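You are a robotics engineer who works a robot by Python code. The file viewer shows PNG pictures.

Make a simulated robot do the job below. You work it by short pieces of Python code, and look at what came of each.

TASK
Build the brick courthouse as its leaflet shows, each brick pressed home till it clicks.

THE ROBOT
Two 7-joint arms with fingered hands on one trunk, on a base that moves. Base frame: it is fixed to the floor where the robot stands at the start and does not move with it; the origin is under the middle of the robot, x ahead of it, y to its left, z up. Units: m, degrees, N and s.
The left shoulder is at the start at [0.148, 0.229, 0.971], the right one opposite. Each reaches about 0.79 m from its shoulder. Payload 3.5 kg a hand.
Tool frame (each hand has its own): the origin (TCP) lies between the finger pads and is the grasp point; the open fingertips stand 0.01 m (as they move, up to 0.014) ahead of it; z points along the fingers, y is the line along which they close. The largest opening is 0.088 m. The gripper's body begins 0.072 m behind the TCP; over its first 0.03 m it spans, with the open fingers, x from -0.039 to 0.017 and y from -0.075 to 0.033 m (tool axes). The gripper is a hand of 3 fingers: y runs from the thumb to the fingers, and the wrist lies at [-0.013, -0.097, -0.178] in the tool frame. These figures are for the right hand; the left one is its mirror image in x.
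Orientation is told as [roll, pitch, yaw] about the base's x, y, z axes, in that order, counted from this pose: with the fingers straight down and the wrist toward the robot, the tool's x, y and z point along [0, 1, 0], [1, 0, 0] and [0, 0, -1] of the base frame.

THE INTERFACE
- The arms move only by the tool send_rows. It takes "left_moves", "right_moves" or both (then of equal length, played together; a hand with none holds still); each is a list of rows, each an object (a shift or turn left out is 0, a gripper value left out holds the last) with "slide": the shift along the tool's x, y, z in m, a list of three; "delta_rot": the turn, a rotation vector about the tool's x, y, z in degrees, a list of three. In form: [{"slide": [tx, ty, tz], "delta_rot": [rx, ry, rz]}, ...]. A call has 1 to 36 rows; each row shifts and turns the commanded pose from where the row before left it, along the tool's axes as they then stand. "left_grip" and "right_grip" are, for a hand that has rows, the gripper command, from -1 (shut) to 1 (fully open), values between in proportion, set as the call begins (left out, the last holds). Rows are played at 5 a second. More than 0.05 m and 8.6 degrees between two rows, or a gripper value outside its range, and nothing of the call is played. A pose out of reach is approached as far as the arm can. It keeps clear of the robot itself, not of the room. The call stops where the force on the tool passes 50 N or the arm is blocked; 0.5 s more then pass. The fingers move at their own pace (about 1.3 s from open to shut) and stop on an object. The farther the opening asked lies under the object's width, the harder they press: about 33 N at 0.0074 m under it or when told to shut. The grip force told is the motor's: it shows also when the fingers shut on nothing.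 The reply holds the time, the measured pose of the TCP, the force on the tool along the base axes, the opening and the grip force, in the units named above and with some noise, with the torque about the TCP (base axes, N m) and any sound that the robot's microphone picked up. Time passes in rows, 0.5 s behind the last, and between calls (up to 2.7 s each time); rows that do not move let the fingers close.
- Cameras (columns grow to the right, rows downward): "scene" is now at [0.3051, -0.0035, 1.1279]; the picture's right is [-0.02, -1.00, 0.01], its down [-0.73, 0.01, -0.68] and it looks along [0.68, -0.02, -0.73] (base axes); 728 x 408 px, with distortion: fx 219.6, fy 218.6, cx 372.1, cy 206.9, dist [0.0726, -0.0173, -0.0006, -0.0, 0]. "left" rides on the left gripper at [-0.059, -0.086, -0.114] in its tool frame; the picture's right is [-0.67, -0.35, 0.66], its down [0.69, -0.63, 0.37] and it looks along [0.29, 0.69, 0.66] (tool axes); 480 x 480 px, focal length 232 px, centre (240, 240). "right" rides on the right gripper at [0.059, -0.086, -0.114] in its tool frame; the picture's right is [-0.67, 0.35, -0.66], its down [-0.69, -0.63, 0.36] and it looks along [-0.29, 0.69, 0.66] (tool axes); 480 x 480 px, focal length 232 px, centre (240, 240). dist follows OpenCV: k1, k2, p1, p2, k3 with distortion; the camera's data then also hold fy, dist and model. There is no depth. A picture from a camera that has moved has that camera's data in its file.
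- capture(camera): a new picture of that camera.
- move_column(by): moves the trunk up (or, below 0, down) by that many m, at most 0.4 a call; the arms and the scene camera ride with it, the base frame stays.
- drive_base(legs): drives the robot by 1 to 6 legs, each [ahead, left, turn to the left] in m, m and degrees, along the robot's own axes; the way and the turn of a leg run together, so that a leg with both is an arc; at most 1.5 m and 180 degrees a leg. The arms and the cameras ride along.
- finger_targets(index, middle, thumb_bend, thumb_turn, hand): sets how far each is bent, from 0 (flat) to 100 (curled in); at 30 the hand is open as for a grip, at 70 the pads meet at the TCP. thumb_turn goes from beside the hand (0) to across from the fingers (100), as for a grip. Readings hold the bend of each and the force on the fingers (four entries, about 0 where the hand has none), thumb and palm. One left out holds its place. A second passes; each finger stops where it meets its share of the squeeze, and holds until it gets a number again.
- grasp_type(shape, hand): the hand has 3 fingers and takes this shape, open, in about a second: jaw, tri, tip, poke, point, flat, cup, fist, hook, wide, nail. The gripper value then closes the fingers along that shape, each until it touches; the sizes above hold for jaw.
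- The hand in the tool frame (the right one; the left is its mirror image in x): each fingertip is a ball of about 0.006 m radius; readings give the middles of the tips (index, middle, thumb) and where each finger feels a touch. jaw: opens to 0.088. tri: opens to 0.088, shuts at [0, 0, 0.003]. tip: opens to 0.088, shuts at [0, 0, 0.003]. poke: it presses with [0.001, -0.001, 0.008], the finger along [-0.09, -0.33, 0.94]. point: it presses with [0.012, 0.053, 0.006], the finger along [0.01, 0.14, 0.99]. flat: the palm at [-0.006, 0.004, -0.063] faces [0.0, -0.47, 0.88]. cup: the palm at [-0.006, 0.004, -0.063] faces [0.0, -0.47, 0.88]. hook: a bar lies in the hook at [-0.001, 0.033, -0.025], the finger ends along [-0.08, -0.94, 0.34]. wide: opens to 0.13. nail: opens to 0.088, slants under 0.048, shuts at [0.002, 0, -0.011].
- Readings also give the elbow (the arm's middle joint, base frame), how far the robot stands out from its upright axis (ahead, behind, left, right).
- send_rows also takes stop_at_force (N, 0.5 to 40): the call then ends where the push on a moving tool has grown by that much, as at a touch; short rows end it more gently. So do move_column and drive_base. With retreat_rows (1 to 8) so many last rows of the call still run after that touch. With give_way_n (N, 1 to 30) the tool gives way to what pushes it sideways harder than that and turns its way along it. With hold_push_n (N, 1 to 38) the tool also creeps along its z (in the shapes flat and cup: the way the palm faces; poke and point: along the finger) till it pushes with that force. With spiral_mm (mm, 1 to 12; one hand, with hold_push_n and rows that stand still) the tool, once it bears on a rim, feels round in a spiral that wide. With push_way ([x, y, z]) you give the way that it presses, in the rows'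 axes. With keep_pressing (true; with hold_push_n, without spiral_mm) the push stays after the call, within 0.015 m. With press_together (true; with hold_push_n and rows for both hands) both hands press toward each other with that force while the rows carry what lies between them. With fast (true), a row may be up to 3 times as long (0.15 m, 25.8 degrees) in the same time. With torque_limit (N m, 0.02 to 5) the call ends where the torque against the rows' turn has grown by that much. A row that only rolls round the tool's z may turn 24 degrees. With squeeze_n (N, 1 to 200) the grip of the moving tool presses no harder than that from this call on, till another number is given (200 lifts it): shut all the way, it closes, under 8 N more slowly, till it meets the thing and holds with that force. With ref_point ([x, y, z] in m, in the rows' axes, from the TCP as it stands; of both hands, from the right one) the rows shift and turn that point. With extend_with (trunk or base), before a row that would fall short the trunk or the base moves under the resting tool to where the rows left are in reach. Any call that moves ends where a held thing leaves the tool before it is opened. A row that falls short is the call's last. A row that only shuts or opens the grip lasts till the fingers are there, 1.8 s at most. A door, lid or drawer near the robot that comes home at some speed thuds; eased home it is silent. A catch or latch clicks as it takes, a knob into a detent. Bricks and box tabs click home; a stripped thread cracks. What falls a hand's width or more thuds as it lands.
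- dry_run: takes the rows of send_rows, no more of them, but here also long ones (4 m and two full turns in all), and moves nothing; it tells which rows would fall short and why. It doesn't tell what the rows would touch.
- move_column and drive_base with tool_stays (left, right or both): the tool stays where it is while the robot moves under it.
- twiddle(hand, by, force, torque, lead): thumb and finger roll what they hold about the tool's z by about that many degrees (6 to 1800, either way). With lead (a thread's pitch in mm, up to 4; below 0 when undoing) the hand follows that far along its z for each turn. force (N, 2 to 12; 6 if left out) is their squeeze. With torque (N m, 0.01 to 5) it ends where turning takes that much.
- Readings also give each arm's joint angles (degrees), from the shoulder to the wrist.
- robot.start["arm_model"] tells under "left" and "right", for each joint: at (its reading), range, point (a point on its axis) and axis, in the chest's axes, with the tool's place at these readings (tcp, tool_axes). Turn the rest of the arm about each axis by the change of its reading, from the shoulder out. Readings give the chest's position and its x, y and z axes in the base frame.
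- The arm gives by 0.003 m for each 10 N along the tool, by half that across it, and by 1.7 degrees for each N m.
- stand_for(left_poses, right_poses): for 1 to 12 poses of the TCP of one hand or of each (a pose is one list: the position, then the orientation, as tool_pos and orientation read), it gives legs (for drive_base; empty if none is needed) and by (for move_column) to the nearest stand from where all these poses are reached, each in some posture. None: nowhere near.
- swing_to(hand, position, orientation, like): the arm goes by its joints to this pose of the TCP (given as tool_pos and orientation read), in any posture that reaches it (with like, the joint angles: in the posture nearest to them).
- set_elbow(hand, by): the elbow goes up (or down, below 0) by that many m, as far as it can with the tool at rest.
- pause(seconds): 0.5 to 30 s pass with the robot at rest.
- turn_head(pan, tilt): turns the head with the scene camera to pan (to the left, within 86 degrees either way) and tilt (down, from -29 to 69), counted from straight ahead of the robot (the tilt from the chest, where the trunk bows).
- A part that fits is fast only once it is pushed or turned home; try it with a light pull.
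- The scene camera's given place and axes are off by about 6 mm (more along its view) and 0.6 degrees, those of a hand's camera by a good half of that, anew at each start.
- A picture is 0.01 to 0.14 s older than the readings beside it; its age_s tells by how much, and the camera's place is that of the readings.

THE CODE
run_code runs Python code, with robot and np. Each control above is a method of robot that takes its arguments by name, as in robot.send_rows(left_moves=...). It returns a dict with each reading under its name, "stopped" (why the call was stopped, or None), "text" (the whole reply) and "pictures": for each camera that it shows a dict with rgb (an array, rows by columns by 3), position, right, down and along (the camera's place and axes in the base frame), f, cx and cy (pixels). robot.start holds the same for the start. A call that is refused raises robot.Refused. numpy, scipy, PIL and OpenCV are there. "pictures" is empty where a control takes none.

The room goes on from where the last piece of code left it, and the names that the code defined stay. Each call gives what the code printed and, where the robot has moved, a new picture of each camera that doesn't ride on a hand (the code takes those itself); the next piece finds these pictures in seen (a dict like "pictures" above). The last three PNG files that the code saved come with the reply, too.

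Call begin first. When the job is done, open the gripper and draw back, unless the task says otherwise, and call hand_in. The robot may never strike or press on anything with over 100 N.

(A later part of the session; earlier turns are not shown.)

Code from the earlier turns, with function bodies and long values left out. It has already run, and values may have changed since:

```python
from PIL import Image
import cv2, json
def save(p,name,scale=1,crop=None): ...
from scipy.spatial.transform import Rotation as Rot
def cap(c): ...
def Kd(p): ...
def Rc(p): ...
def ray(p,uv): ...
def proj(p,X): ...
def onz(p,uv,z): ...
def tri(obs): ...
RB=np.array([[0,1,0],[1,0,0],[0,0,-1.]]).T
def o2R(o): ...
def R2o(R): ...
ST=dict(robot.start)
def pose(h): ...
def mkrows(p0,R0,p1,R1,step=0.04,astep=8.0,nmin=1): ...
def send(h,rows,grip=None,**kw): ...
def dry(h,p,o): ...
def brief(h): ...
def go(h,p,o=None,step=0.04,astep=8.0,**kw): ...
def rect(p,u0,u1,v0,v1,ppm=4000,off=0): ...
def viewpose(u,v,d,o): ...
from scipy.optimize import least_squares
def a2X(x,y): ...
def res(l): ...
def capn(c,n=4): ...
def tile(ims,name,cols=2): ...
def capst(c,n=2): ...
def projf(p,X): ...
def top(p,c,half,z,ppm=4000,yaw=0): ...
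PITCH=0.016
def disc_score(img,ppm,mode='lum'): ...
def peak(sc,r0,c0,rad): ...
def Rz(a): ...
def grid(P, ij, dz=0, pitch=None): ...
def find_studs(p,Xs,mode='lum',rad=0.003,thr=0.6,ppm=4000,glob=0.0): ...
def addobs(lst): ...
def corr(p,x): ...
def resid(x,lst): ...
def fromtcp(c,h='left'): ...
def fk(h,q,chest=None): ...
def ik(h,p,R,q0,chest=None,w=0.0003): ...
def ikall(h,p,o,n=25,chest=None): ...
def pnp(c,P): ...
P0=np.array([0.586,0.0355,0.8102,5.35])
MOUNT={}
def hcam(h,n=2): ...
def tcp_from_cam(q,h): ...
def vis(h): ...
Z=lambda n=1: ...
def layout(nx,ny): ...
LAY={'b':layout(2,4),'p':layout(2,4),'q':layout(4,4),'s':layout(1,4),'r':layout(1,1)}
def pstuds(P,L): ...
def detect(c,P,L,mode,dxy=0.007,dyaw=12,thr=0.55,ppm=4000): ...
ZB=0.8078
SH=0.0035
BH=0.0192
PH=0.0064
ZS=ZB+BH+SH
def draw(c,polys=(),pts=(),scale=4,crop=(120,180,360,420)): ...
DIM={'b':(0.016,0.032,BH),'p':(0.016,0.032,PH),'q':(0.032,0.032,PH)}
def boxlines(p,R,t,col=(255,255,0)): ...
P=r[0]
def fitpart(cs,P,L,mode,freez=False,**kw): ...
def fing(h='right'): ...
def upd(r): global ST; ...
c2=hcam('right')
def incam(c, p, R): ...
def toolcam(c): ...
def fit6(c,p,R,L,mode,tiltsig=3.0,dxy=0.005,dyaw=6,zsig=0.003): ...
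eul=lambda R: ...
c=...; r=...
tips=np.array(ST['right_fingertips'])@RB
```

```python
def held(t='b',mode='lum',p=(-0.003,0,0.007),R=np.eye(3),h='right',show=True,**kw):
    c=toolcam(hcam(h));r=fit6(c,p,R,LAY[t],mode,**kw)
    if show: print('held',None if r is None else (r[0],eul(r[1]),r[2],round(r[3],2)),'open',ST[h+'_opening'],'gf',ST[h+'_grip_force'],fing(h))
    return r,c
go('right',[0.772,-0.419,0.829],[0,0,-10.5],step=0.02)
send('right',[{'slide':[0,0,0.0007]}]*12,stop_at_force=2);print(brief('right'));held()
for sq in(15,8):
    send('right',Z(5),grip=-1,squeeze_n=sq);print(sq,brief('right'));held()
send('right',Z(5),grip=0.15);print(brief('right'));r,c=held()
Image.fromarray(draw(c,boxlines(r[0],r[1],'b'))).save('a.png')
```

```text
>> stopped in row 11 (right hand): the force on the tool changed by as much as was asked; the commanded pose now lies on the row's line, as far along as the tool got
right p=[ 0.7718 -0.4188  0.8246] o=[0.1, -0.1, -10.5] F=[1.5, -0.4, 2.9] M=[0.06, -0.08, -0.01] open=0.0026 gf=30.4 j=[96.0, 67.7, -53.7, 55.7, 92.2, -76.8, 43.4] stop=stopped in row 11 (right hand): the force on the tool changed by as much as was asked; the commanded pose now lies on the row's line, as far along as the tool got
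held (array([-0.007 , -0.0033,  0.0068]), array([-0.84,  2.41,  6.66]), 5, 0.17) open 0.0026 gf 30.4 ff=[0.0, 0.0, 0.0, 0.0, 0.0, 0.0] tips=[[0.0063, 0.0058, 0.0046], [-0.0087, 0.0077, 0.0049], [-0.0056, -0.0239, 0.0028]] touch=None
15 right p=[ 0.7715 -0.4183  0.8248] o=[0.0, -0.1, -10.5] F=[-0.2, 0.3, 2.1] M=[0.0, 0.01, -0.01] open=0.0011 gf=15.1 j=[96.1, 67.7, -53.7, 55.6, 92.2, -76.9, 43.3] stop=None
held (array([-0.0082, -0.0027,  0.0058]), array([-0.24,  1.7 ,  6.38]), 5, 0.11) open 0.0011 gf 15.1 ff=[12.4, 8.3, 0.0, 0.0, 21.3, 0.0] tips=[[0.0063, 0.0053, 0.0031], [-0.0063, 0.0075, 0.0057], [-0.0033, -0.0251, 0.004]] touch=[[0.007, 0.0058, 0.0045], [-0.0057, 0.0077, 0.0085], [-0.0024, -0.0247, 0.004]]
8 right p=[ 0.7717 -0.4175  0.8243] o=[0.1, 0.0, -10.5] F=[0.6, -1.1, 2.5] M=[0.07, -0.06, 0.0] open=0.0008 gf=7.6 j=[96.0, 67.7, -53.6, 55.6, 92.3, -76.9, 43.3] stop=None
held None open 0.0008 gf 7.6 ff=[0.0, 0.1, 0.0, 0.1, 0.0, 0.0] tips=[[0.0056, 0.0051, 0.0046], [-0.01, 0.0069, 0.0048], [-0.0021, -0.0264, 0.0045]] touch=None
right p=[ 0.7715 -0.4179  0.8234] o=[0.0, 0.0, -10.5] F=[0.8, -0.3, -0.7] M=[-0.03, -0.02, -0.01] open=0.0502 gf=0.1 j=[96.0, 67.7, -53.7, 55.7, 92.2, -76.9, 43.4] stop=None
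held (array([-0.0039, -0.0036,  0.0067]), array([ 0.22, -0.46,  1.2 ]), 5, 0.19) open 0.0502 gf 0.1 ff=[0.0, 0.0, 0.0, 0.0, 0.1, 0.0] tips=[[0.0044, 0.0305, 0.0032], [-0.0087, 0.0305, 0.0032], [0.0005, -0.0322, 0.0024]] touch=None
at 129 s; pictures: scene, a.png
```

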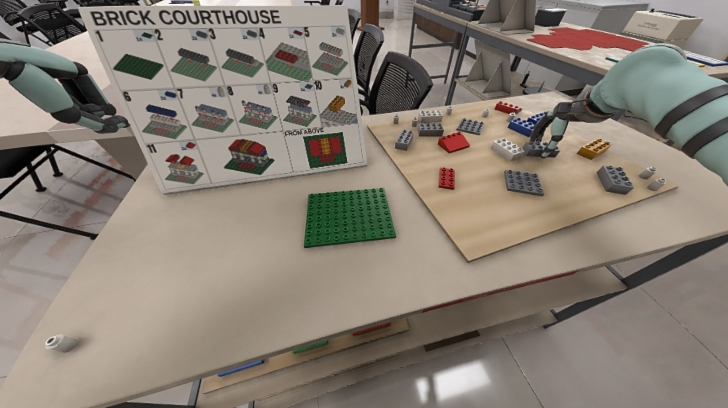

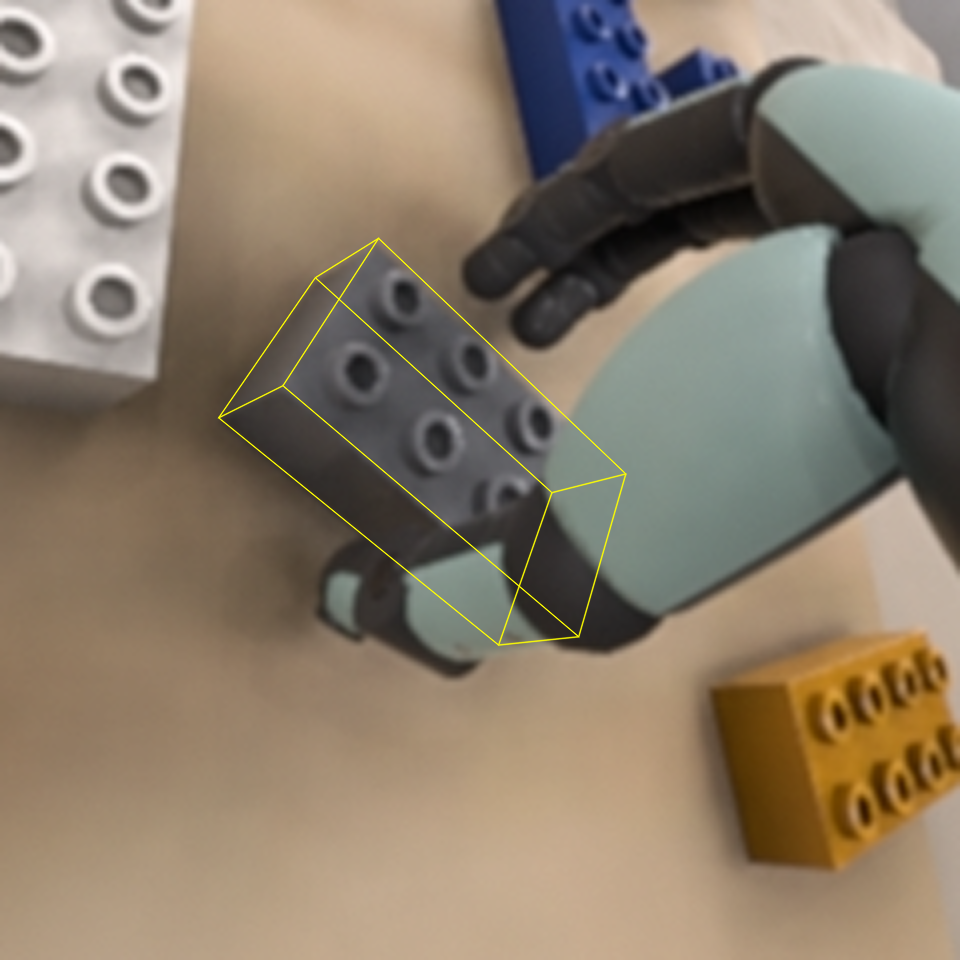

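```python
G=lambda w:2*w/0.088-1
c=hcam('right');P,n,e=fitpart([c],[0.768,-0.421,ZS,-9.5],LAY['b'],'lum');print(P,n,e)
go('right',[P[0],P[1],0.8245],[0,0,P[3]]);send('right',Z(2));held(p=(0,0,0.006))
for w in(0.036,0.032,0.029,0.026):
    send('right',Z(3),grip=G(w),squeeze_n=20);print(w,brief('right'));held(p=(0,0,0.006))
    upd(robot.pause(seconds=0.5));held(p=(0,0,0.006))
```

```text
[ 0.7668 -0.4205  0.8305 -9.3198] [5] 0.14507145826699985
held (array([ 0.0001, -0.0001,  0.006 ]), array([-0.2 , -0.13,  0.07]), 6, 0.17) open 0.0502 gf 0.1 ff=[0.0, 0.1, 0.0, 0.0, 0.0, 0.0] tips=[[0.0044, 0.0305, 0.0032], [-0.0087, 0.0305, 0.0032], [0.0005, -0.0322, 0.0024]] touch=None
0.036 right p=[ 0.7669 -0.4222  0.8245] o=[0.0, 0.2, -9.5] F=[-0.3, -0.9, 0.0] M=[0.02, -0.02, 0.02] open=0.0362 gf=0.0 j=[95.3, 68.8, -53.2, 56.9, 93.1, -76.8, 42.3] stop=None
held (array([ 0.0006, -0.0002,  0.0055]), array([-0.34, -0.75,  0.19]), 6, 0.14) open 0.0362 gf 0.0 ff=[0.1, 0.1, 0.0, 0.0, 0.1, 0.1] tips=[[0.0039, 0.0243, 0.0029], [-0.0099, 0.0242, 0.0026], [0.0, -0.0248, 0.0023]] touch=None
held (array([ 0.0006, -0.0003,  0.0055]), array([-0.35, -0.69,  0.16]), 6, 0.12) open 0.0362 gf 0.1 ff=[0.1, 0.0, 0.0, 0.1, 0.0, 0.1] tips=[[0.0039, 0.0243, 0.0029], [-0.0099, 0.0242, 0.0026], [0.0, -0.0248, 0.0023]] touch=None
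0.032 right p=[ 0.767  -0.4222  0.8243] o=[0.0, 0.2, -9.5] F=[-0.6, 0.4, 0.2] M=[0.0, 0.03, -0.01] open=0.0309 gf=0.0 j=[95.3, 68.8, -53.2, 57.0, 93.1, -76.9, 42.3] stop=None
held (array([ 0.001 , -0.0001,  0.0061]), array([-0.23, -0.92,  0.02]), 6, 0.2) open 0.0309 gf 0.0 ff=[0.0, 0.0, 0.1, 0.0, 0.0, 0.0] tips=[[0.0051, 0.0215, 0.0041], [-0.0083, 0.0226, 0.0022], [-0.0004, -0.0232, 0.0032]] touch=None
held (array([ 0.0017, -0.0002,  0.0052]), array([-0.53, -0.7 ,  0.02]), 6, 0.21) open 0.0309 gf 0.0 ff=[0.0, 0.0, 0.0, 0.0, 0.0, 0.0] tips=[[0.0051, 0.0215, 0.0041], [-0.0083, 0.0226, 0.0022], [-0.0004, -0.0232, 0.0032]] touch=None
0.029 right p=[ 0.767  -0.4222  0.8249] o=[0.0, 0.1, -9.5] F=[1.0, 0.3, 2.3] M=[-0.01, -0.02, 0.01] open=0.0281 gf=0.1 j=[95.3, 68.8, -53.2, 56.9, 93.1, -76.9, 42.3] stop=None
held (array([ 0.0009, -0.0003,  0.0049]), array([-0.97, -0.45, -0.39]), 6, 0.15) open 0.0281 gf 0.1 ff=[0.0, 0.0, 0.1, 0.1, 0.2, 0.1] tips=[[0.0049, 0.0208, 0.0038], [-0.0091, 0.0204, 0.0024], [-0.0003, -0.0221, 0.0027]] touch=None
held (array([ 0.0008, -0.0003,  0.0052]), array([-0.84, -0.41, -0.25]), 6, 0.1) open 0.0281 gf 0.1 ff=[0.0, 0.0, 0.1, 0.0, 0.0, 0.0] tips=[[0.0049, 0.0208, 0.0038], [-0.0091, 0.0204, 0.0024], [-0.0003, -0.0221, 0.0027]] touch=None
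0.026 right p=[ 0.7656 -0.4209  0.8255] o=[-0.1, 0.1, -9.5] F=[1.3, 1.0, 2.4] M=[-0.02, 0.04, -0.01] open=0.0248 gf=1.8 j=[95.3, 68.8, -53.2, 57.0, 93.1, -76.9, 42.3] stop=None
held (array([ 0.0005, -0.0005,  0.0042]), array([-0.1 , -0.3 ,  2.53]), 5, 0.11) open 0.0248 gf 1.8 ff=[0.2, 0.2, 0.0, 0.0, 0.2, 0.0] tips=[[0.0062, 0.0184, 0.003], [-0.0086, 0.0199, 0.0032], [0.0003, -0.0188, 0.0034]] touch=None
held (array([ 0.0004, -0.0004,  0.0045]), array([-0.08, -0.61,  1.91]), 5, 0.06) open 0.0252 gf 0.8 ff=[0.0, 0.1, 0.1, 0.0, 0.1, 0.0] tips=[[0.005, 0.0189, 0.0048], [-0.0086, 0.0199, 0.0032], [-0.0004, -0.0199, 0.003]] touch=None
at 137 s; pictures: scene
```

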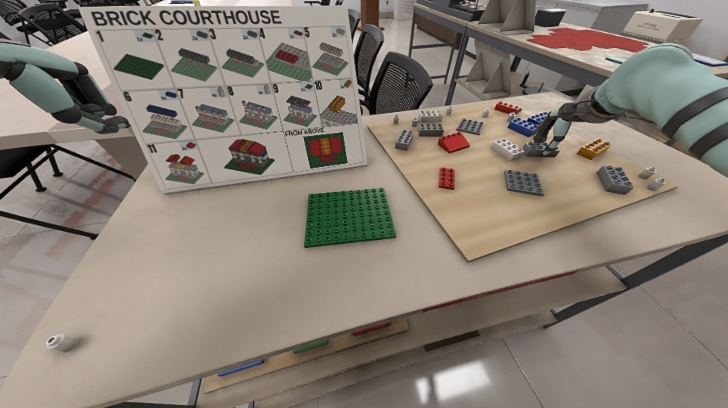

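```python
for w in(0.022,0.018,0.014):
    send('right',Z(3),grip=G(w),squeeze_n=12);print(w,brief('right'));held(p=(0,0,0.005))
    upd(robot.pause(seconds=0.5));held(p=(0,0,0.005));print(ST['right_mean force'])
send('right',[{'slide':[0,0,-0.002]}]*3+Z(2));print(brief('right'));r,c=held(p=(0,0,0.005))
upd(robot.pause(seconds=1));r,c=held(p=(0,0,0.005))
tips=np.array(ST['right_fingertips'])@RB
Image.fromarray(draw(c,boxlines(r[0],r[1],'b'),[(tips,(0,255,255))])).save('a.png')
```

```text
0.022 right p=[ 0.767  -0.4222  0.8254] o=[-0.1, 0.1, -9.5] F=[2.4, -0.1, 5.0] M=[-0.01, -0.18, 0.0] open=0.0222 gf=4.1 j=[95.2, 68.9, -53.2, 57.2, 93.0, -76.8, 42.4] stop=None
held (array([0.0008, 0.0001, 0.0053]), array([-0.18,  0.86,  2.04]), 5, 0.09) open 0.0222 gf 4.1 ff=[0.0, 0.0, 0.0, 0.1, 0.0, 0.0] tips=[[0.0048, 0.0158, 0.0032], [-0.009, 0.0171, 0.0032], [-0.0003, -0.0187, 0.0018]] touch=None
held (array([-0.    ,  0.0001,  0.0044]), array([-0.07,  0.06,  2.81]), 5, 0.05) open 0.0229 gf 4.2 ff=[2.3, 0.6, 0.0, 0.0, 3.3, 0.0] tips=[[0.0048, 0.0158, 0.0032], [-0.0093, 0.0181, 0.0029], [-0.0003, -0.0188, 0.0018]] touch=[[0.0051, 0.0151, 0.0023], [-0.0083, 0.0154, 0.0029], [-0.0003, -0.0172, 0.0022]]
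[0.84, -0.27, 3.2]
0.018 right p=[ 0.767  -0.4222  0.8256] o=[-0.1, 0.0, -9.5] F=[0.3, -0.8, 1.6] M=[0.05, 0.03, -0.02] open=0.0177 gf=5.3 j=[95.2, 68.9, -53.2, 57.2, 93.0, -76.8, 42.4] stop=None
held (array([-0.0001,  0.0002,  0.0052]), array([-0.52,  1.23, -0.08]), 5, 0.08) open 0.0177 gf 5.3 ff=[0.0, 0.1, 0.0, 0.0, 0.0, 0.0] tips=[[0.0055, 0.0147, 0.0038], [-0.0102, 0.0166, 0.0027], [0.0001, -0.0183, 0.0032]] touch=None
held (array([-0.001 ,  0.0008,  0.0051]), array([0.15, 0.22, 2.03]), 5, 0.1) open 0.02 gf 8.6 ff=[2.8, 0.9, 0.0, 0.1, 4.2, 0.0] tips=[[0.0055, 0.0147, 0.0038], [-0.0096, 0.0175, 0.0026], [0.0002, -0.0189, 0.0038]] touch=[[0.0052, 0.0146, 0.0042], [-0.0099, 0.0153, 0.0028], [0.0002, -0.0171, 0.0027]]
[1.03, -0.34, 3.15]
0.014 right p=[ 0.767  -0.4222  0.8254] o=[-0.1, 0.1, -9.5] F=[1.5, -0.7, 4.6] M=[-0.05, -0.13, 0.03] open=0.017 gf=11.7 j=[95.2, 68.9, -53.2, 57.2, 93.0, -76.8, 42.4] stop=None
held (array([-0.0002,  0.0008,  0.0053]), array([0.02, 1.97, 0.77]), 5, 0.05) open 0.017 gf 11.7 ff=[0.0, 0.1, 0.1, 0.0, 0.1, 0.1] tips=[[0.0048, 0.0153, 0.0041], [-0.0094, 0.0157, 0.0039], [0.0004, -0.0184, 0.003]] touch=None
held (array([-0.0004,  0.0008,  0.0057]), array([0.08, 2.18, 1.  ]), 5, 0.07) open 0.017 gf 11.9 ff=[7.0, 3.2, 0.0, 0.0, 10.6, 0.1] tips=[[0.0056, 0.0139, 0.0046], [-0.0094, 0.0157, 0.0039], [0.0004, -0.0184, 0.003]] touch=[[0.0061, 0.0141, 0.0037], [-0.0119, 0.0136, 0.0068], [0.0007, -0.0173, 0.0035]]
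[1.23, -0.33, 2.05]
right p=[ 0.767  -0.4218  0.8299] o=[0.0, 0.2, -9.5] F=[-1.0, -0.2, 0.4] M=[0.04, -0.03, 0.0] open=0.017 gf=12.4 j=[95.9, 68.8, -53.0, 56.6, 93.4, -77.7, 42.2] stop=None
held (array([0.0001, 0.0007, 0.0053]), array([0.37, 2.83, 1.31]), 5, 0.14) open 0.017 gf 12.4 ff=[8.1, 4.2, 0.1, 0.0, 12.2, 0.0] tips=[[0.0056, 0.0139, 0.0046], [-0.0094, 0.0157, 0.0039], [0.0004, -0.0184, 0.003]] touch=[[0.006, 0.0136, 0.0037], [-0.0126, 0.0137, 0.0087], [0.0004, -0.0171, 0.003]]
held (array([-0.    ,  0.0007,  0.0054]), array([0.41, 2.74, 1.32]), 5, 0.12) open 0.017 gf 12.3 ff=[8.0, 4.1, 0.0, 0.1, 12.2, 0.0] tips=[[0.0056, 0.0139, 0.0046], [-0.0094, 0.0157, 0.0039], [0.0004, -0.0184, 0.003]] touch=[[0.0062, 0.014, 0.0037], [-0.0122, 0.0134, 0.0079], [-0.0002, -0.0168, 0.0035]]
at 144 s; pictures: scene, a.png
```

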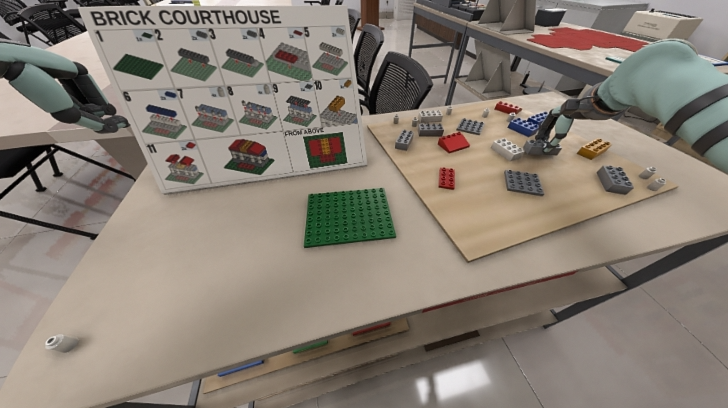

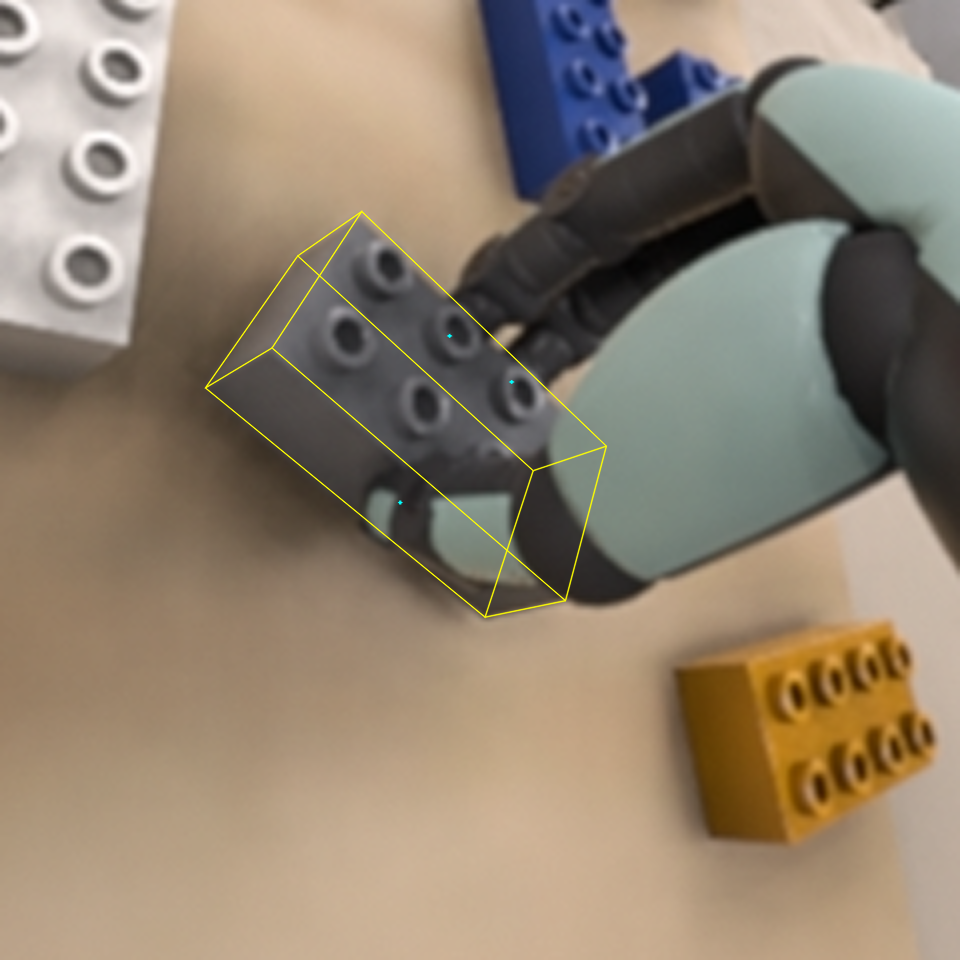

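```python
PL=[P0[:3].copy(),Rz(P0[3])]   # plate pose in base frame (origin: middle of the stud-top plane)
def cell(i,j,z=0): return np.array([(j-3.5)*PITCH,-(i-4.5)*PITCH,z])
TOP={(i,j):(0.0,'green') for i in range(10) for j in range(8)}   # visible stud per cell: height, colour mode
HT={(i,j):0.0 for i in range(10) for j in range(8)}
def visible(X,cam):
    d=cam-X;t=np.arange(0.004,0.09,0.002)/np.linalg.norm(d);Q=X+t[:,None]*d
    for q in Q:
        k=(int(round(4.5-q[1]/PITCH)),int(round(q[0]/PITCH+3.5)))
        if k in HT and q[2]<HT[k]-SH+0.001:return False
    return True
def locate(c,glob=0.005,update=True,pl=None):
    p,R=pl or PL
    for it in range(2):
        q=incam(c,p,R);O=[];groups={}
        for k,v in TOP.items():
            if v is None:continue
            X=cell(*k,v[0])
            if visible(X,q['position']):groups.setdefault(v,[]).append(X)
        off=np.zeros(3)
        for n,(v,Xs) in enumerate(sorted(groups.items(),key=lambda a:-len(a[1]))):
            Xs=np.array(Xs);o=find_studs(q,Xs+off,v[1],0.002 if it==0 else 0.0015,0.6,glob=glob if(it==0 and n==0) else 0)
            if n==0 and it==0 and o: off=np.median([a[3]-Xs[a[0]] for a in o],0)
            O+=[(Xs[a[0]],a[1]) for a in o]
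        if len(O)<6:return None
        X=np.array([a[0] for a in O]);uv=np.array([a[1] for a in O])
        for k in range(3):
            def f(x):
                R2=R@Rot.from_rotvec(x[3:]).as_matrix()
                return np.r_[(projf(c,X@R2.T+p+x[:3])-uv).ravel(),R2[:2,2]/np.radians(0.3)*0.15]
            s=least_squares(f,np.r_[R@off,0,0,0],loss='soft_l1',f_scale=0.2,x_scale=[1e-3]*3+[1e-2]*3)
            e=np.linalg.norm(s.fun[:-2].reshape(-1,2),axis=1);ok=e<max(0.45,3*np.median(e))
            if ok.all():break
            X=X[ok];uv=uv[ok]
        p=p+s.x[:3];R=R@Rot.from_rotvec(s.x[3:]).as_matrix()
    if update: PL[0]=p.copy();PL[1]=Rz(eul(R)[2])
    return p,R,len(X),float(np.sqrt(np.mean(e**2)))
HELD={}
def look(h='right',refit=True,show=True,n=2):
    # pose of the held part in the plate frame
    c=hcam(h,n);pl=locate(c);H=HELD[h];msg=''
    if refit:
        r=fit6(toolcam(c),H['p'],H['R'],LAY[H['t']],H['mode'],dxy=0.004)
        if r is not None and r[3]<0.4: H['p'],H['R']=r[:2];msg=f"n={r[2]} e={r[3]:.2f}"
        else: msg='HELD FIT FAILED'
    U=c['R']@RB.T;pb=c['tp']+U@H['p'];Rb=U@H['R']
    pp=pl[1].T@(pb-pl[0]);Rp=pl[1].T@Rb
    H.update(c=c,pl=pl,pb=pb,Rb=Rb,pp=pp,Rp=Rp)
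    if show:print(f"err mm {((pp-H['tp'])*1000).round(1)} deg {eul(Rp@H['tR'].T)} | hand {(H['p']*1000).round(1)} {eul(H['R'])} {msg} | plate {pl[0]} {eul(pl[1])} n={pl[2]} e={pl[3]:.2f}")
    return pp-H['tp'],eul(Rp@H['tR'].T)
def moveheld(off,h='right',step=0.02,rot=True,tail=2,**kw):
    # move so that the held part stands at its target + off (plate frame); uses the last look
    H=HELD[h];pl=H['pl'];pt=pl[0]+pl[1]@(H['tp']+np.array(off));Rt=pl[1]@H['tR']
    D=Rt@H['Rb'].T if rot else np.eye(3)
    p0,R0_=H['c']['tp'],H['c']['R'];p1=pt+D@(p0-H['pb'])
    return send(h,mkrows(p0,R0_,p1,D@R0_,step)+Z(tail),**kw)
def blind(off,h='right'):
    H=HELD[h];pt=PL[0]+PL[1]@(H['tp']+np.array(off));U=PL[1]@H['tR']@H['R'].T
    return pt-U@H['p'],U@RB
def showheld(name='a.png',h='right',crop=(60,130,330,400)):
    H=HELD[h];pl=H['pl'];t=H['t']
    L=boxlines(H['pb'],H['Rb'],t)+boxlines(pl[0]+pl[1]@H['tp'],pl[1]@H['tR'],t,(255,0,255)) if t in DIM else []
    im=draw(H['c'],L,crop=crop)
    if name: Image.fromarray(im).save(name)
    return im
HELD['right']=dict(t='b',mode='lum',p=r[0],R=r[1],tp=cell(6.5,5.5,BH),tR=np.eye(3))
p,R=pose('right');go('right',[p[0],p[1],0.89],step=0.02)
p,R=blind([0,0,0.06]);go('right',p,R,step=0.03);send('right',Z(1));print(brief('right'),fing())
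look();moveheld([0,0,0.012]);look();moveheld([0,0,0.007]);look();showheld()
```

```text
right p=[0.6206 0.0046 0.8819] o=[-0.2, -3.1, 4.2] F=[0.0, 0.4, -0.5] M=[0.01, 0.0, -0.02] open=0.017 gf=12.4 j=[118.5, 43.4, -67.5, 98.9, 96.5, -108.2, 110.9] stop=None ff=[8.5, 4.0, 0.0, 0.0, 12.5, 0.0] tips=[[0.0056, 0.0139, 0.0046], [-0.0094, 0.0157, 0.0039], [0.0004, -0.0184, 0.003]] touch=[[0.0058, 0.0141, 0.0035], [-0.0109, 0.0149, 0.0067], [-0.0007, -0.0168, 0.0034]]
err mm [-1.2 -0.5 58.2] deg [-0.26 -0.33  0.27] | hand [0.5 0.6 5. ] [-0.02  3.08  1.36] n=5 e=0.09 | plate [0.5867 0.0347 0.8097] [-0.04  0.32  5.28] n=66 e=0.17
err mm [ 1.9 -0.2 12.6] deg [-0.4  -0.17 -0.12] | hand [0.7 0.6 4.9] [-0.12  3.01  1.48] n=5 e=0.10 | plate [0.5868 0.0362 0.8088] [-0.1   0.19  5.47] n=55 e=0.22
err mm [-0.8 -0.3  6. ] deg [ 0.    0.05 -0.2 ] | hand [1.  0.4 4.6] [-0.22  2.7   1.41] n=5 e=0.12 | plate [0.5857 0.0341 0.8095] [0.02 0.15 5.52] n=56 e=0.17
at 152 s; pictures: scene, a.png
```

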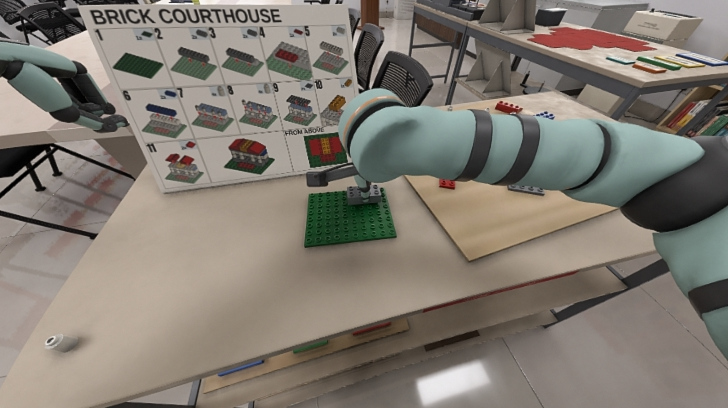

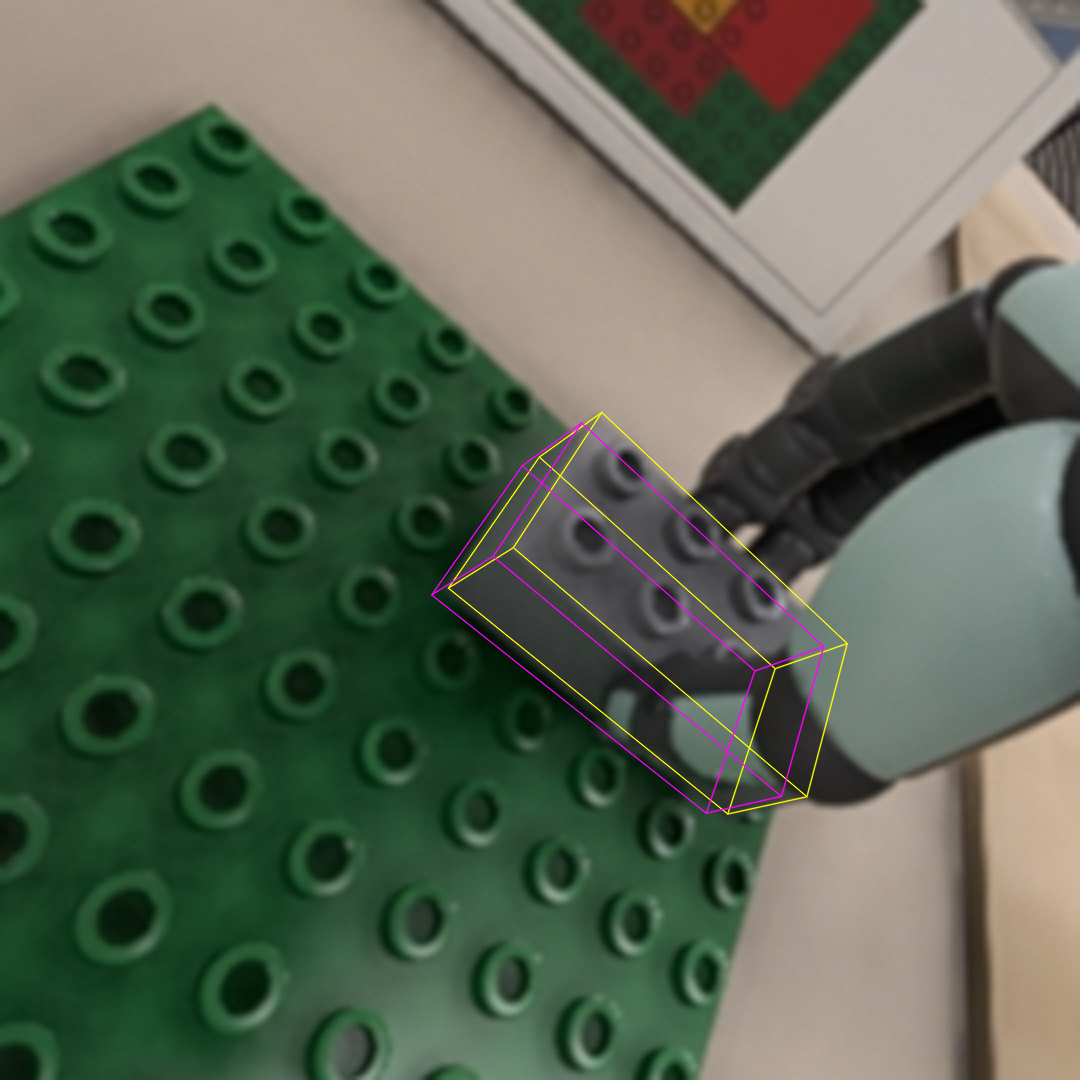

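```python
moveheld([0,0,0.005],rot=False);look()
r=send('right',Z(6),hold_push_n=4);print(brief('right'),fing());look()
r=send('right',Z(6),hold_push_n=9);print(brief('right'),fing());look();showheld();
```

```text
err mm [-0.  -0.3  5.4] deg [ 0.16  0.08 -0.14] | hand [0.8 0.5 4.8] [-0.11  2.72  1.44] n=5 e=0.13 | plate [0.5858 0.0349 0.8095] [-0.03  0.13  5.49] n=58 e=0.18
right p=[0.6199 0.0056 0.8273] o=[0.3, -2.6, 3.8] F=[0.4, -0.1, 3.9] M=[-0.01, -0.07, 0.0] open=0.017 gf=12.4 j=[112.5, 42.1, -69.8, 100.7, 88.9, -104.4, 112.5] stop=None ff=[8.2, 4.7, 0.1, 0.0, 12.9, 0.1] tips=[[0.0056, 0.0139, 0.0046], [-0.0094, 0.0157, 0.0039], [0.0004, -0.0184, 0.003]] touch=[[0.0065, 0.0143, 0.0043], [-0.0125, 0.0145, 0.0082], [-0.0001, -0.0173, 0.0021]]
err mm [0.1 0.5 2.4] deg [-0.41 -0.68 -0.21] | hand [0.8 0.5 5. ] [-0.67  2.14  1.34] n=5 e=0.16 | plate [0.5854 0.0345 0.8109] [-0.02  0.21  5.37] n=56 e=0.21
right p=[0.6209 0.0068 0.8263] o=[0.5, -2.8, 3.8] F=[-0.1, 0.1, 7.6] M=[0.01, -0.02, 0.0] open=0.0168 gf=12.2 j=[112.4, 42.1, -69.8, 100.6, 88.7, -104.2, 112.5] stop=None ff=[8.8, 5.0, 0.1, 0.0, 13.8, 0.1] tips=[[0.0056, 0.0139, 0.0046], [-0.0094, 0.0157, 0.0039], [0.0004, -0.0184, 0.003]] touch=[[0.0064, 0.0143, 0.0038], [-0.012, 0.0142, 0.0081], [0.0004, -0.0162, 0.0031]]
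err mm [-0.1  0.6  2.6] deg [-0.51 -0.53 -0.31] | hand [0.5 0.6 6. ] [-0.82  2.29  1.26] n=5 e=0.09 | plate [0.5864 0.0356 0.8107] [0.12 0.01 5.39] n=57 e=0.20
at 156 s; pictures: scene, a.png
```

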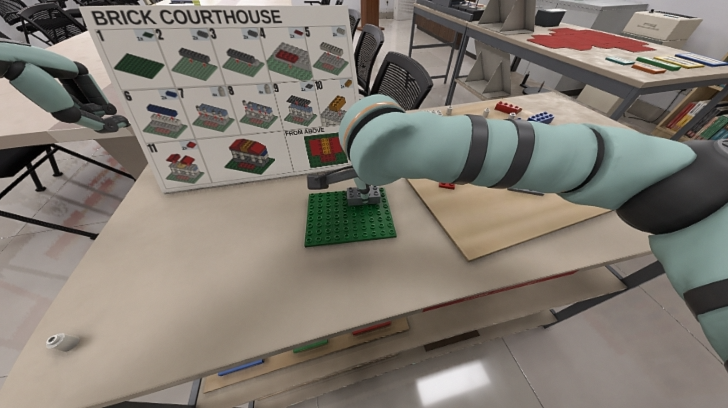

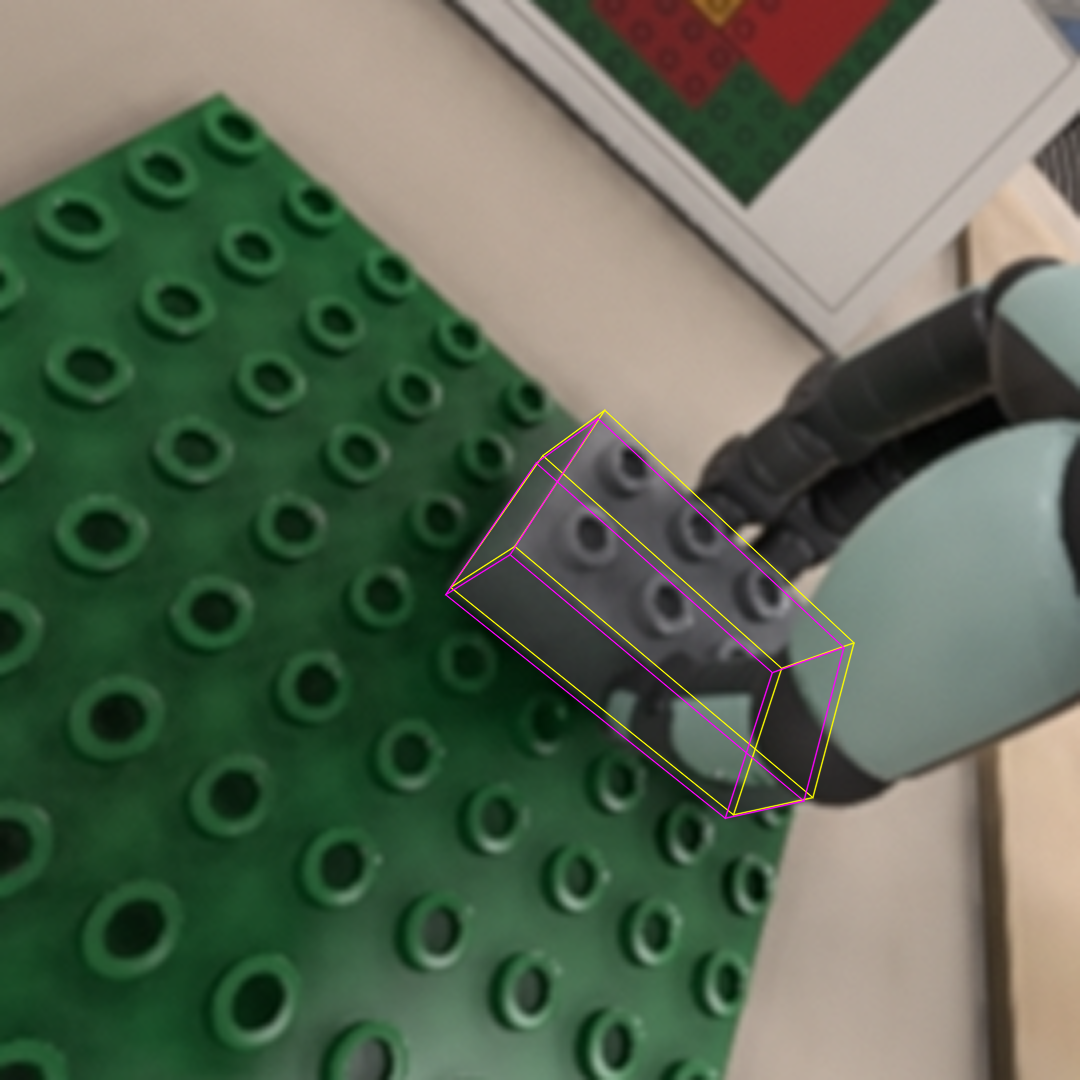

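```python
r=send('right',Z(8),hold_push_n=16);print(brief('right'),fing());look();showheld();
```

```text
right p=[0.621  0.0054 0.8257] o=[0.5, -2.9, 3.8] F=[-2.2, -1.4, 14.6] M=[0.01, -0.02, 0.0] open=0.0172 gf=12.1 j=[112.1, 42.0, -69.8, 100.4, 88.2, -103.9, 112.3] stop=None ff=[8.9, 5.5, 0.0, 0.0, 15.6, 0.1] tips=[[0.0056, 0.0139, 0.0046], [-0.0094, 0.0157, 0.0039], [0.0004, -0.0184, 0.003]] touch=[[0.0064, 0.0137, 0.0038], [-0.0118, 0.0135, 0.0084], [-0.0003, -0.0172, 0.0034]]
err mm [-0.5  0.8  2.9] deg [-0.29 -0.43 -0.18] | hand [0.1 0.7 7.3] [-0.69  2.53  1.41] n=5 e=0.10 | plate [0.5864 0.0341 0.8109] [0.03 0.05 5.4 ] n=56 e=0.19
at 157 s; pictures: scene, a.png
```

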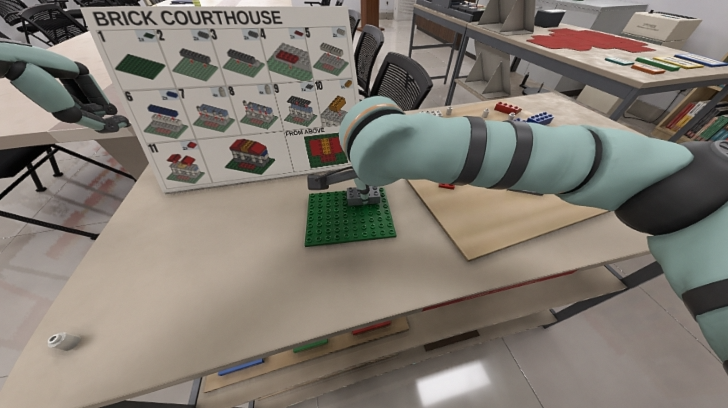

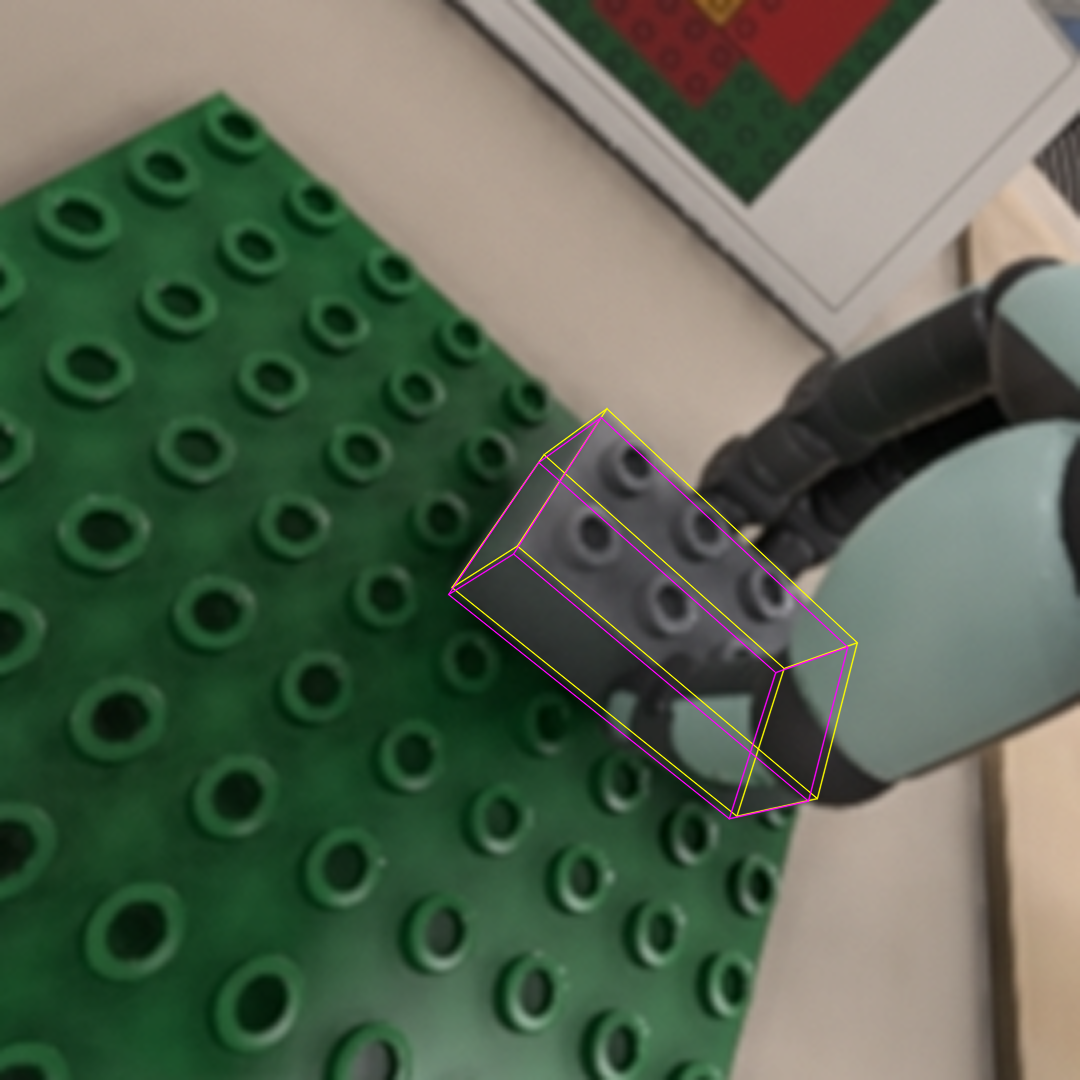

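```python
r=send('right',Z(5),hold_push_n=6);
r=send('right',Z(4),grip=G(0.008),squeeze_n=22);print(brief('right'),fing());look()
r=send('right',Z(10),hold_push_n=25,spiral_mm=2);print(brief('right'),fing());look();showheld();
```

```text
right p=[0.6204 0.007  0.8258] o=[0.2, -2.6, 3.8] F=[0.3, -0.2, 5.5] M=[-0.01, 0.0, 0.03] open=0.0155 gf=22.2 j=[112.4, 42.1, -69.8, 100.7, 88.8, -104.3, 112.5] stop=None ff=[14.7, 8.8, 0.1, 0.0, 23.8, 0.1] tips=[[0.0056, 0.0139, 0.0046], [-0.0084, 0.016, 0.0043], [-0.0016, -0.016, 0.0028]] touch=[[0.0054, 0.0134, 0.0038], [-0.0111, 0.0155, 0.0091], [-0.001, -0.0171, 0.0033]]
err mm [-0.7  1.2  3.1] deg [-0.29 -0.19  1.74] | hand [0.2 1.1 6.7] [-0.53  2.59  3.32] n=5 e=0.17 | plate [0.586  0.0357 0.8102] [-0.19  0.17  5.39] n=57 e=0.21
   >> the right tool went since the first touch: [0.0021, 0.0009, -0.0041]
right p=[0.6223 0.0068 0.8212] o=[0.0, -1.3, 2.9] F=[-0.2, 0.2, -0.4] M=[0.02, -0.02, 0.04] open=0.0154 gf=22.1 j=[112.8, 41.2, -70.2, 98.9, 90.2, -104.9, 112.8] stop=None ff=[16.1, 6.8, 0.1, 0.0, 23.0, 0.1] tips=[[0.0056, 0.0139, 0.0046], [-0.0103, 0.0156, 0.004], [-0.0001, -0.0174, 0.0029]] touch=[[0.0056, 0.0155, 0.0036], [-0.0137, 0.0149, 0.0084], [0.0003, -0.0173, 0.0038]]
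err mm [ 1.4 -0.5 -1.1] deg [0.24 0.39 0.47] | hand [0.5 0.6 6.8] [0.22 1.8  0.82] n=5 e=0.10 | plate [0.5873 0.038  0.8099] [-0.04  0.1   3.25] n=56 e=0.19
at 176 s; pictures: scene, a.png
```

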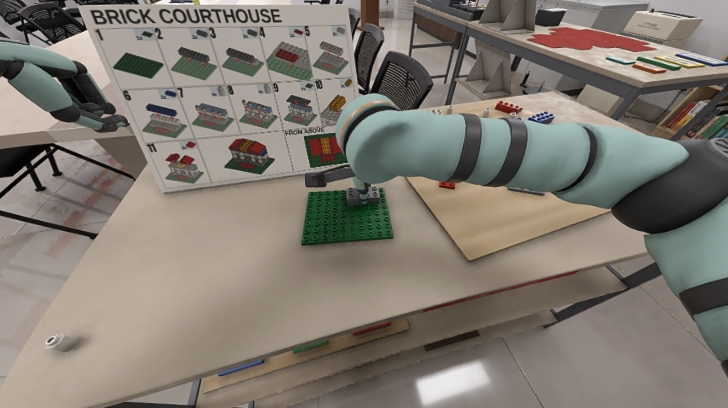

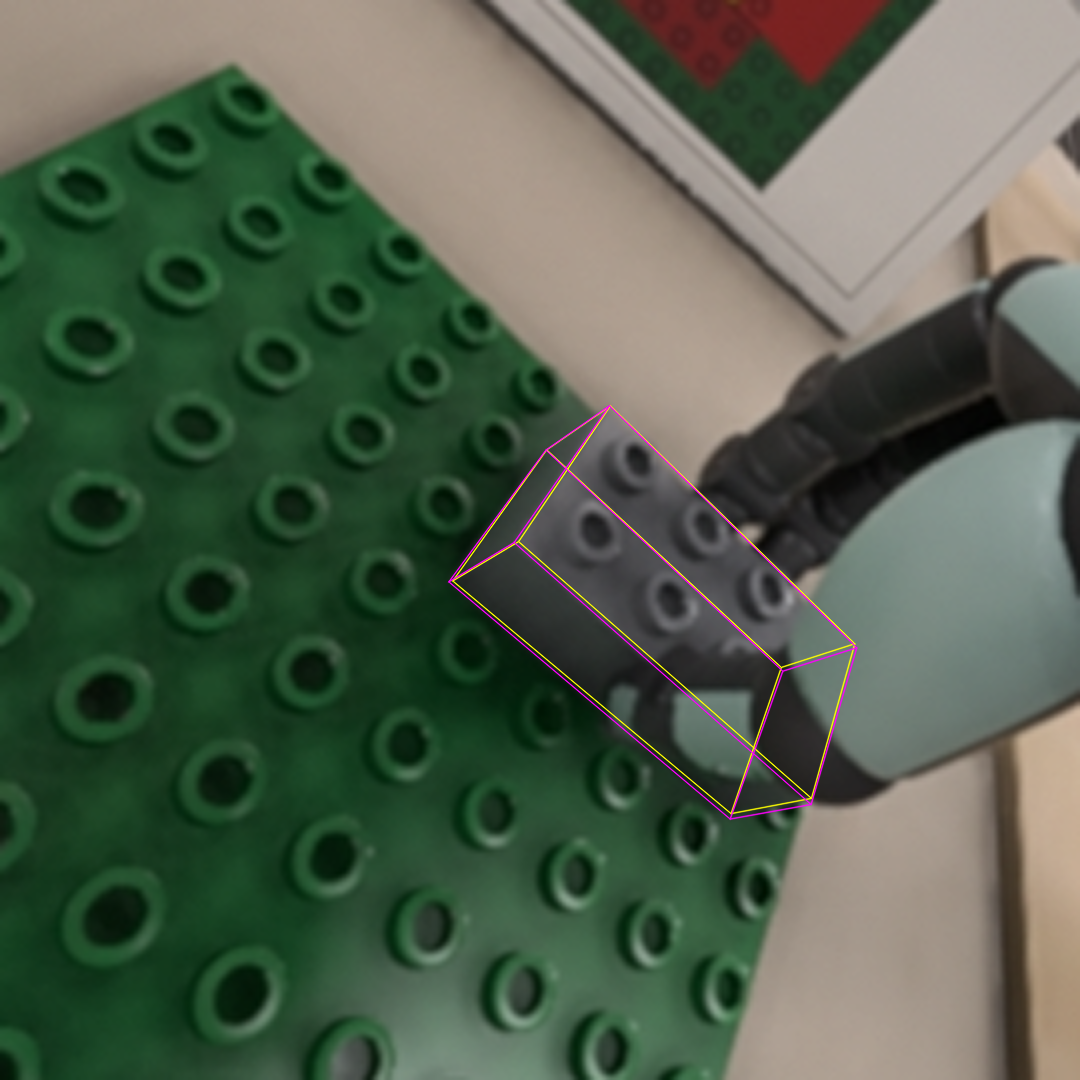

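```python
print(r['text']);print(r.keys())
r=send('right',Z(10),hold_push_n=25);print(brief('right'),fing());look();
```

```text
time: 176.0
left_tool_pos: [0.5606, 0.3013, 0.9771]
left_orientation: [-0.3, 0.0, 0.5]
left_ft_force: [0.7, -0.4, 0.0]
left_mean force: [-0.05, -0.02, 0.02]
left_moment: [-0.03, -0.02, -0.01]
left_opening: 0.0805
left_grip_force: 0.0
left_shape: fist
left_bend: [100.0, 100.0, 86.0, 85.0]
left_finger forces: [0.1, 0.0, 0.0, 0.1, 0.1, 0.0]
left_fingertips: [[-0.0054, -0.004, -0.0477], [0.0085, -0.0064, -0.0495], [-0.0154, 0.0149, -0.0167]]
left_joint angles: [149.9, 99.2, -98.0, 113.8, -114.5, 91.2, -160.6]
left_elbow: [0.2481, 0.4955, 1.0801]
right_tool_pos: [0.6223, 0.0068, 0.8212]
right_orientation: [0.0, -1.3, 2.9]
right_ft_force: [-0.2, 0.2, -0.4]
right_mean force: [0.09, -0.04, 5.84]
right_moment: [0.02, -0.02, 0.04]
right_opening: 0.0154
right_grip_force: 22.1
right_shape: jaw
right_bend: [62.0, 60.0, 61.0, 100.0]
right_finger forces: [16.1, 6.8, 0.1, 0.0, 23.0, 0.1]
right_fingertips: [[0.0056, 0.0139, 0.0046], [-0.0103, 0.0156, 0.004], [-0.0001, -0.0174, 0.0029]]
right_touch: [[0.0056, 0.0155, 0.0036], [-0.0137, 0.0149, 0.0084], [0.0003, -0.0173, 0.0038]]
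right_joint angles: [112.8, 41.2, -70.2, 98.9, 90.2, -104.9, 112.8]
right_elbow: [0.451, -0.29, 0.9814]
right joints allow a turn about the tool's z of: [80.0, -140.0]
the right tool went since the first touch: [0.0021, 0.0009, -0.0041]
trunk travel left (down, up): [-0.055, 0.4]
robot x, y, heading: [-0.0005, -0.0014, -0.1]
stands out: [0.67, 0.246, 0.567, 0.343]
chest position: [0.0982, 0.0017, 0.9527]
chest axes: [[0.9115, -0.0005, -0.4112], [0.0, 1.0, -0.0013], [0.4112, 0.0011, 0.9115]]
head pan, tilt: [-1.1, 23.0]
dict_keys(['stopped', 'text', 'time', 'left_tool_pos', 'left_orientation', 'left_ft_force', 'left_mean force', 'left_moment', 'left_opening', 'left_grip_force', 'left_shape', 'left_bend', 'left_finger forces', 'left_fingertips', 'left_joint angles', 'left_elbow', 'right_tool_pos', 'right_orientation', 'right_ft_force', 'right_mean force', 'right_moment', 'right_opening', 'right_grip_force', 'right_shape', 'right_bend', 'right_finger forces', 'right_fingertips', 'right_touch', 'right_joint angles', 'right_elbow', "right joints allow a turn about the tool's z of", 'the right tool went since the first touch', 'trunk travel left (down, up)', 'robot x, y, heading', 'stands out', 'chest position', 'chest axes', 'head pan, tilt', 'pictures'])
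right p=[0.6235 0.0074 0.8199] o=[0.0, -1.9, 2.7] F=[1.8, -1.6, 24.6] M=[-0.08, -0.09, -0.02] open=0.0159 gf=21.7 j=[112.2, 41.0, -70.3, 98.7, 88.9, -104.4, 112.5] stop=None ff=[15.9, 12.9, 0.1, 0.1, 25.5, 0.0] tips=[[0.0056, 0.0139, 0.0046], [-0.0089, 0.0157, 0.0035], [-0.0001, -0.0174, 0.0029]] touch=[[0.0057, 0.0141, 0.004], [-0.0131, 0.0155, 0.0082], [-0.0003, -0.0169, 0.0041]]
err mm [ 1.5 -0.6 -1.2] deg [-0.17  0.33  0.29] | hand [0.6 0.6 8.1] [-0.17  2.31  0.83] n=5 e=0.14 | plate [0.5885 0.0387 0.81  ] [-0.03  0.08  3.24] n=55 e=0.20
at 178 s; pictures: scene
```

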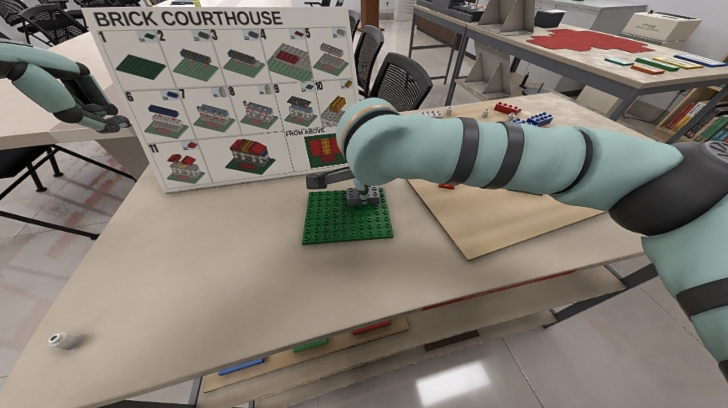

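```python
r=send('right',Z(6),hold_push_n=1);print(brief('right'));look()
for k in range(2):
    r=send('right',[{'slide':[0,0,-0.001]}]*2+Z(3));print(brief('right'),ST.get('right_mean force'));look()
showheld();
```

```text
right p=[0.6237 0.0065 0.8215] o=[-0.1, -1.2, 2.6] F=[0.1, -0.1, -0.1] M=[0.05, 0.0, 0.01] open=0.0154 gf=21.6 j=[112.7, 41.3, -70.2, 98.9, 90.1, -104.8, 112.7] stop=None
err mm [ 1.1 -0.4 -0.8] deg [-0.17  0.43  0.13] | hand [0.2 1.  7.3] [-0.18  1.82  0.87] n=5 e=0.15 | plate [0.5887 0.0378 0.8104] [-0.13  0.19  3.34] n=56 e=0.21
right p=[0.6237 0.0058 0.8211] o=[-0.1, -1.2, 2.7] F=[-0.2, 0.6, 0.0] M=[0.03, -0.05, -0.03] open=0.0154 gf=21.8 j=[112.8, 41.3, -70.2, 98.8, 90.3, -104.9, 112.6] stop=None [-0.21, -0.13, -0.54]
err mm [ 0.6 -0.1 -0.2] deg [0.07 0.88 0.45] | hand [-0.4  1.4  7.8] [-0.63  2.18  1.35] n=5 e=0.07 | plate [0.5886 0.0369 0.8095] [-0.82  0.1   3.61] n=55 e=0.21
right p=[0.6231 0.006  0.8246] o=[-0.2, -1.2, 2.7] F=[0.1, 0.0, -0.7] M=[0.03, 0.0, 0.01] open=0.0154 gf=21.7 j=[113.1, 41.4, -70.1, 98.9, 90.8, -105.2, 112.7] stop=None [-0.36, -0.04, -0.62]
err mm [ 1.1 -0.4 -0.9] deg [-0.11  0.21  0.23] | hand [0.2 1.3 6.9] [-1.81  1.83  1.23] n=5 e=0.06 | plate [0.5879 0.0369 0.8124] [-1.92  0.42  3.69] n=55 e=0.19
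at 182 s; pictures: scene, a.png
```

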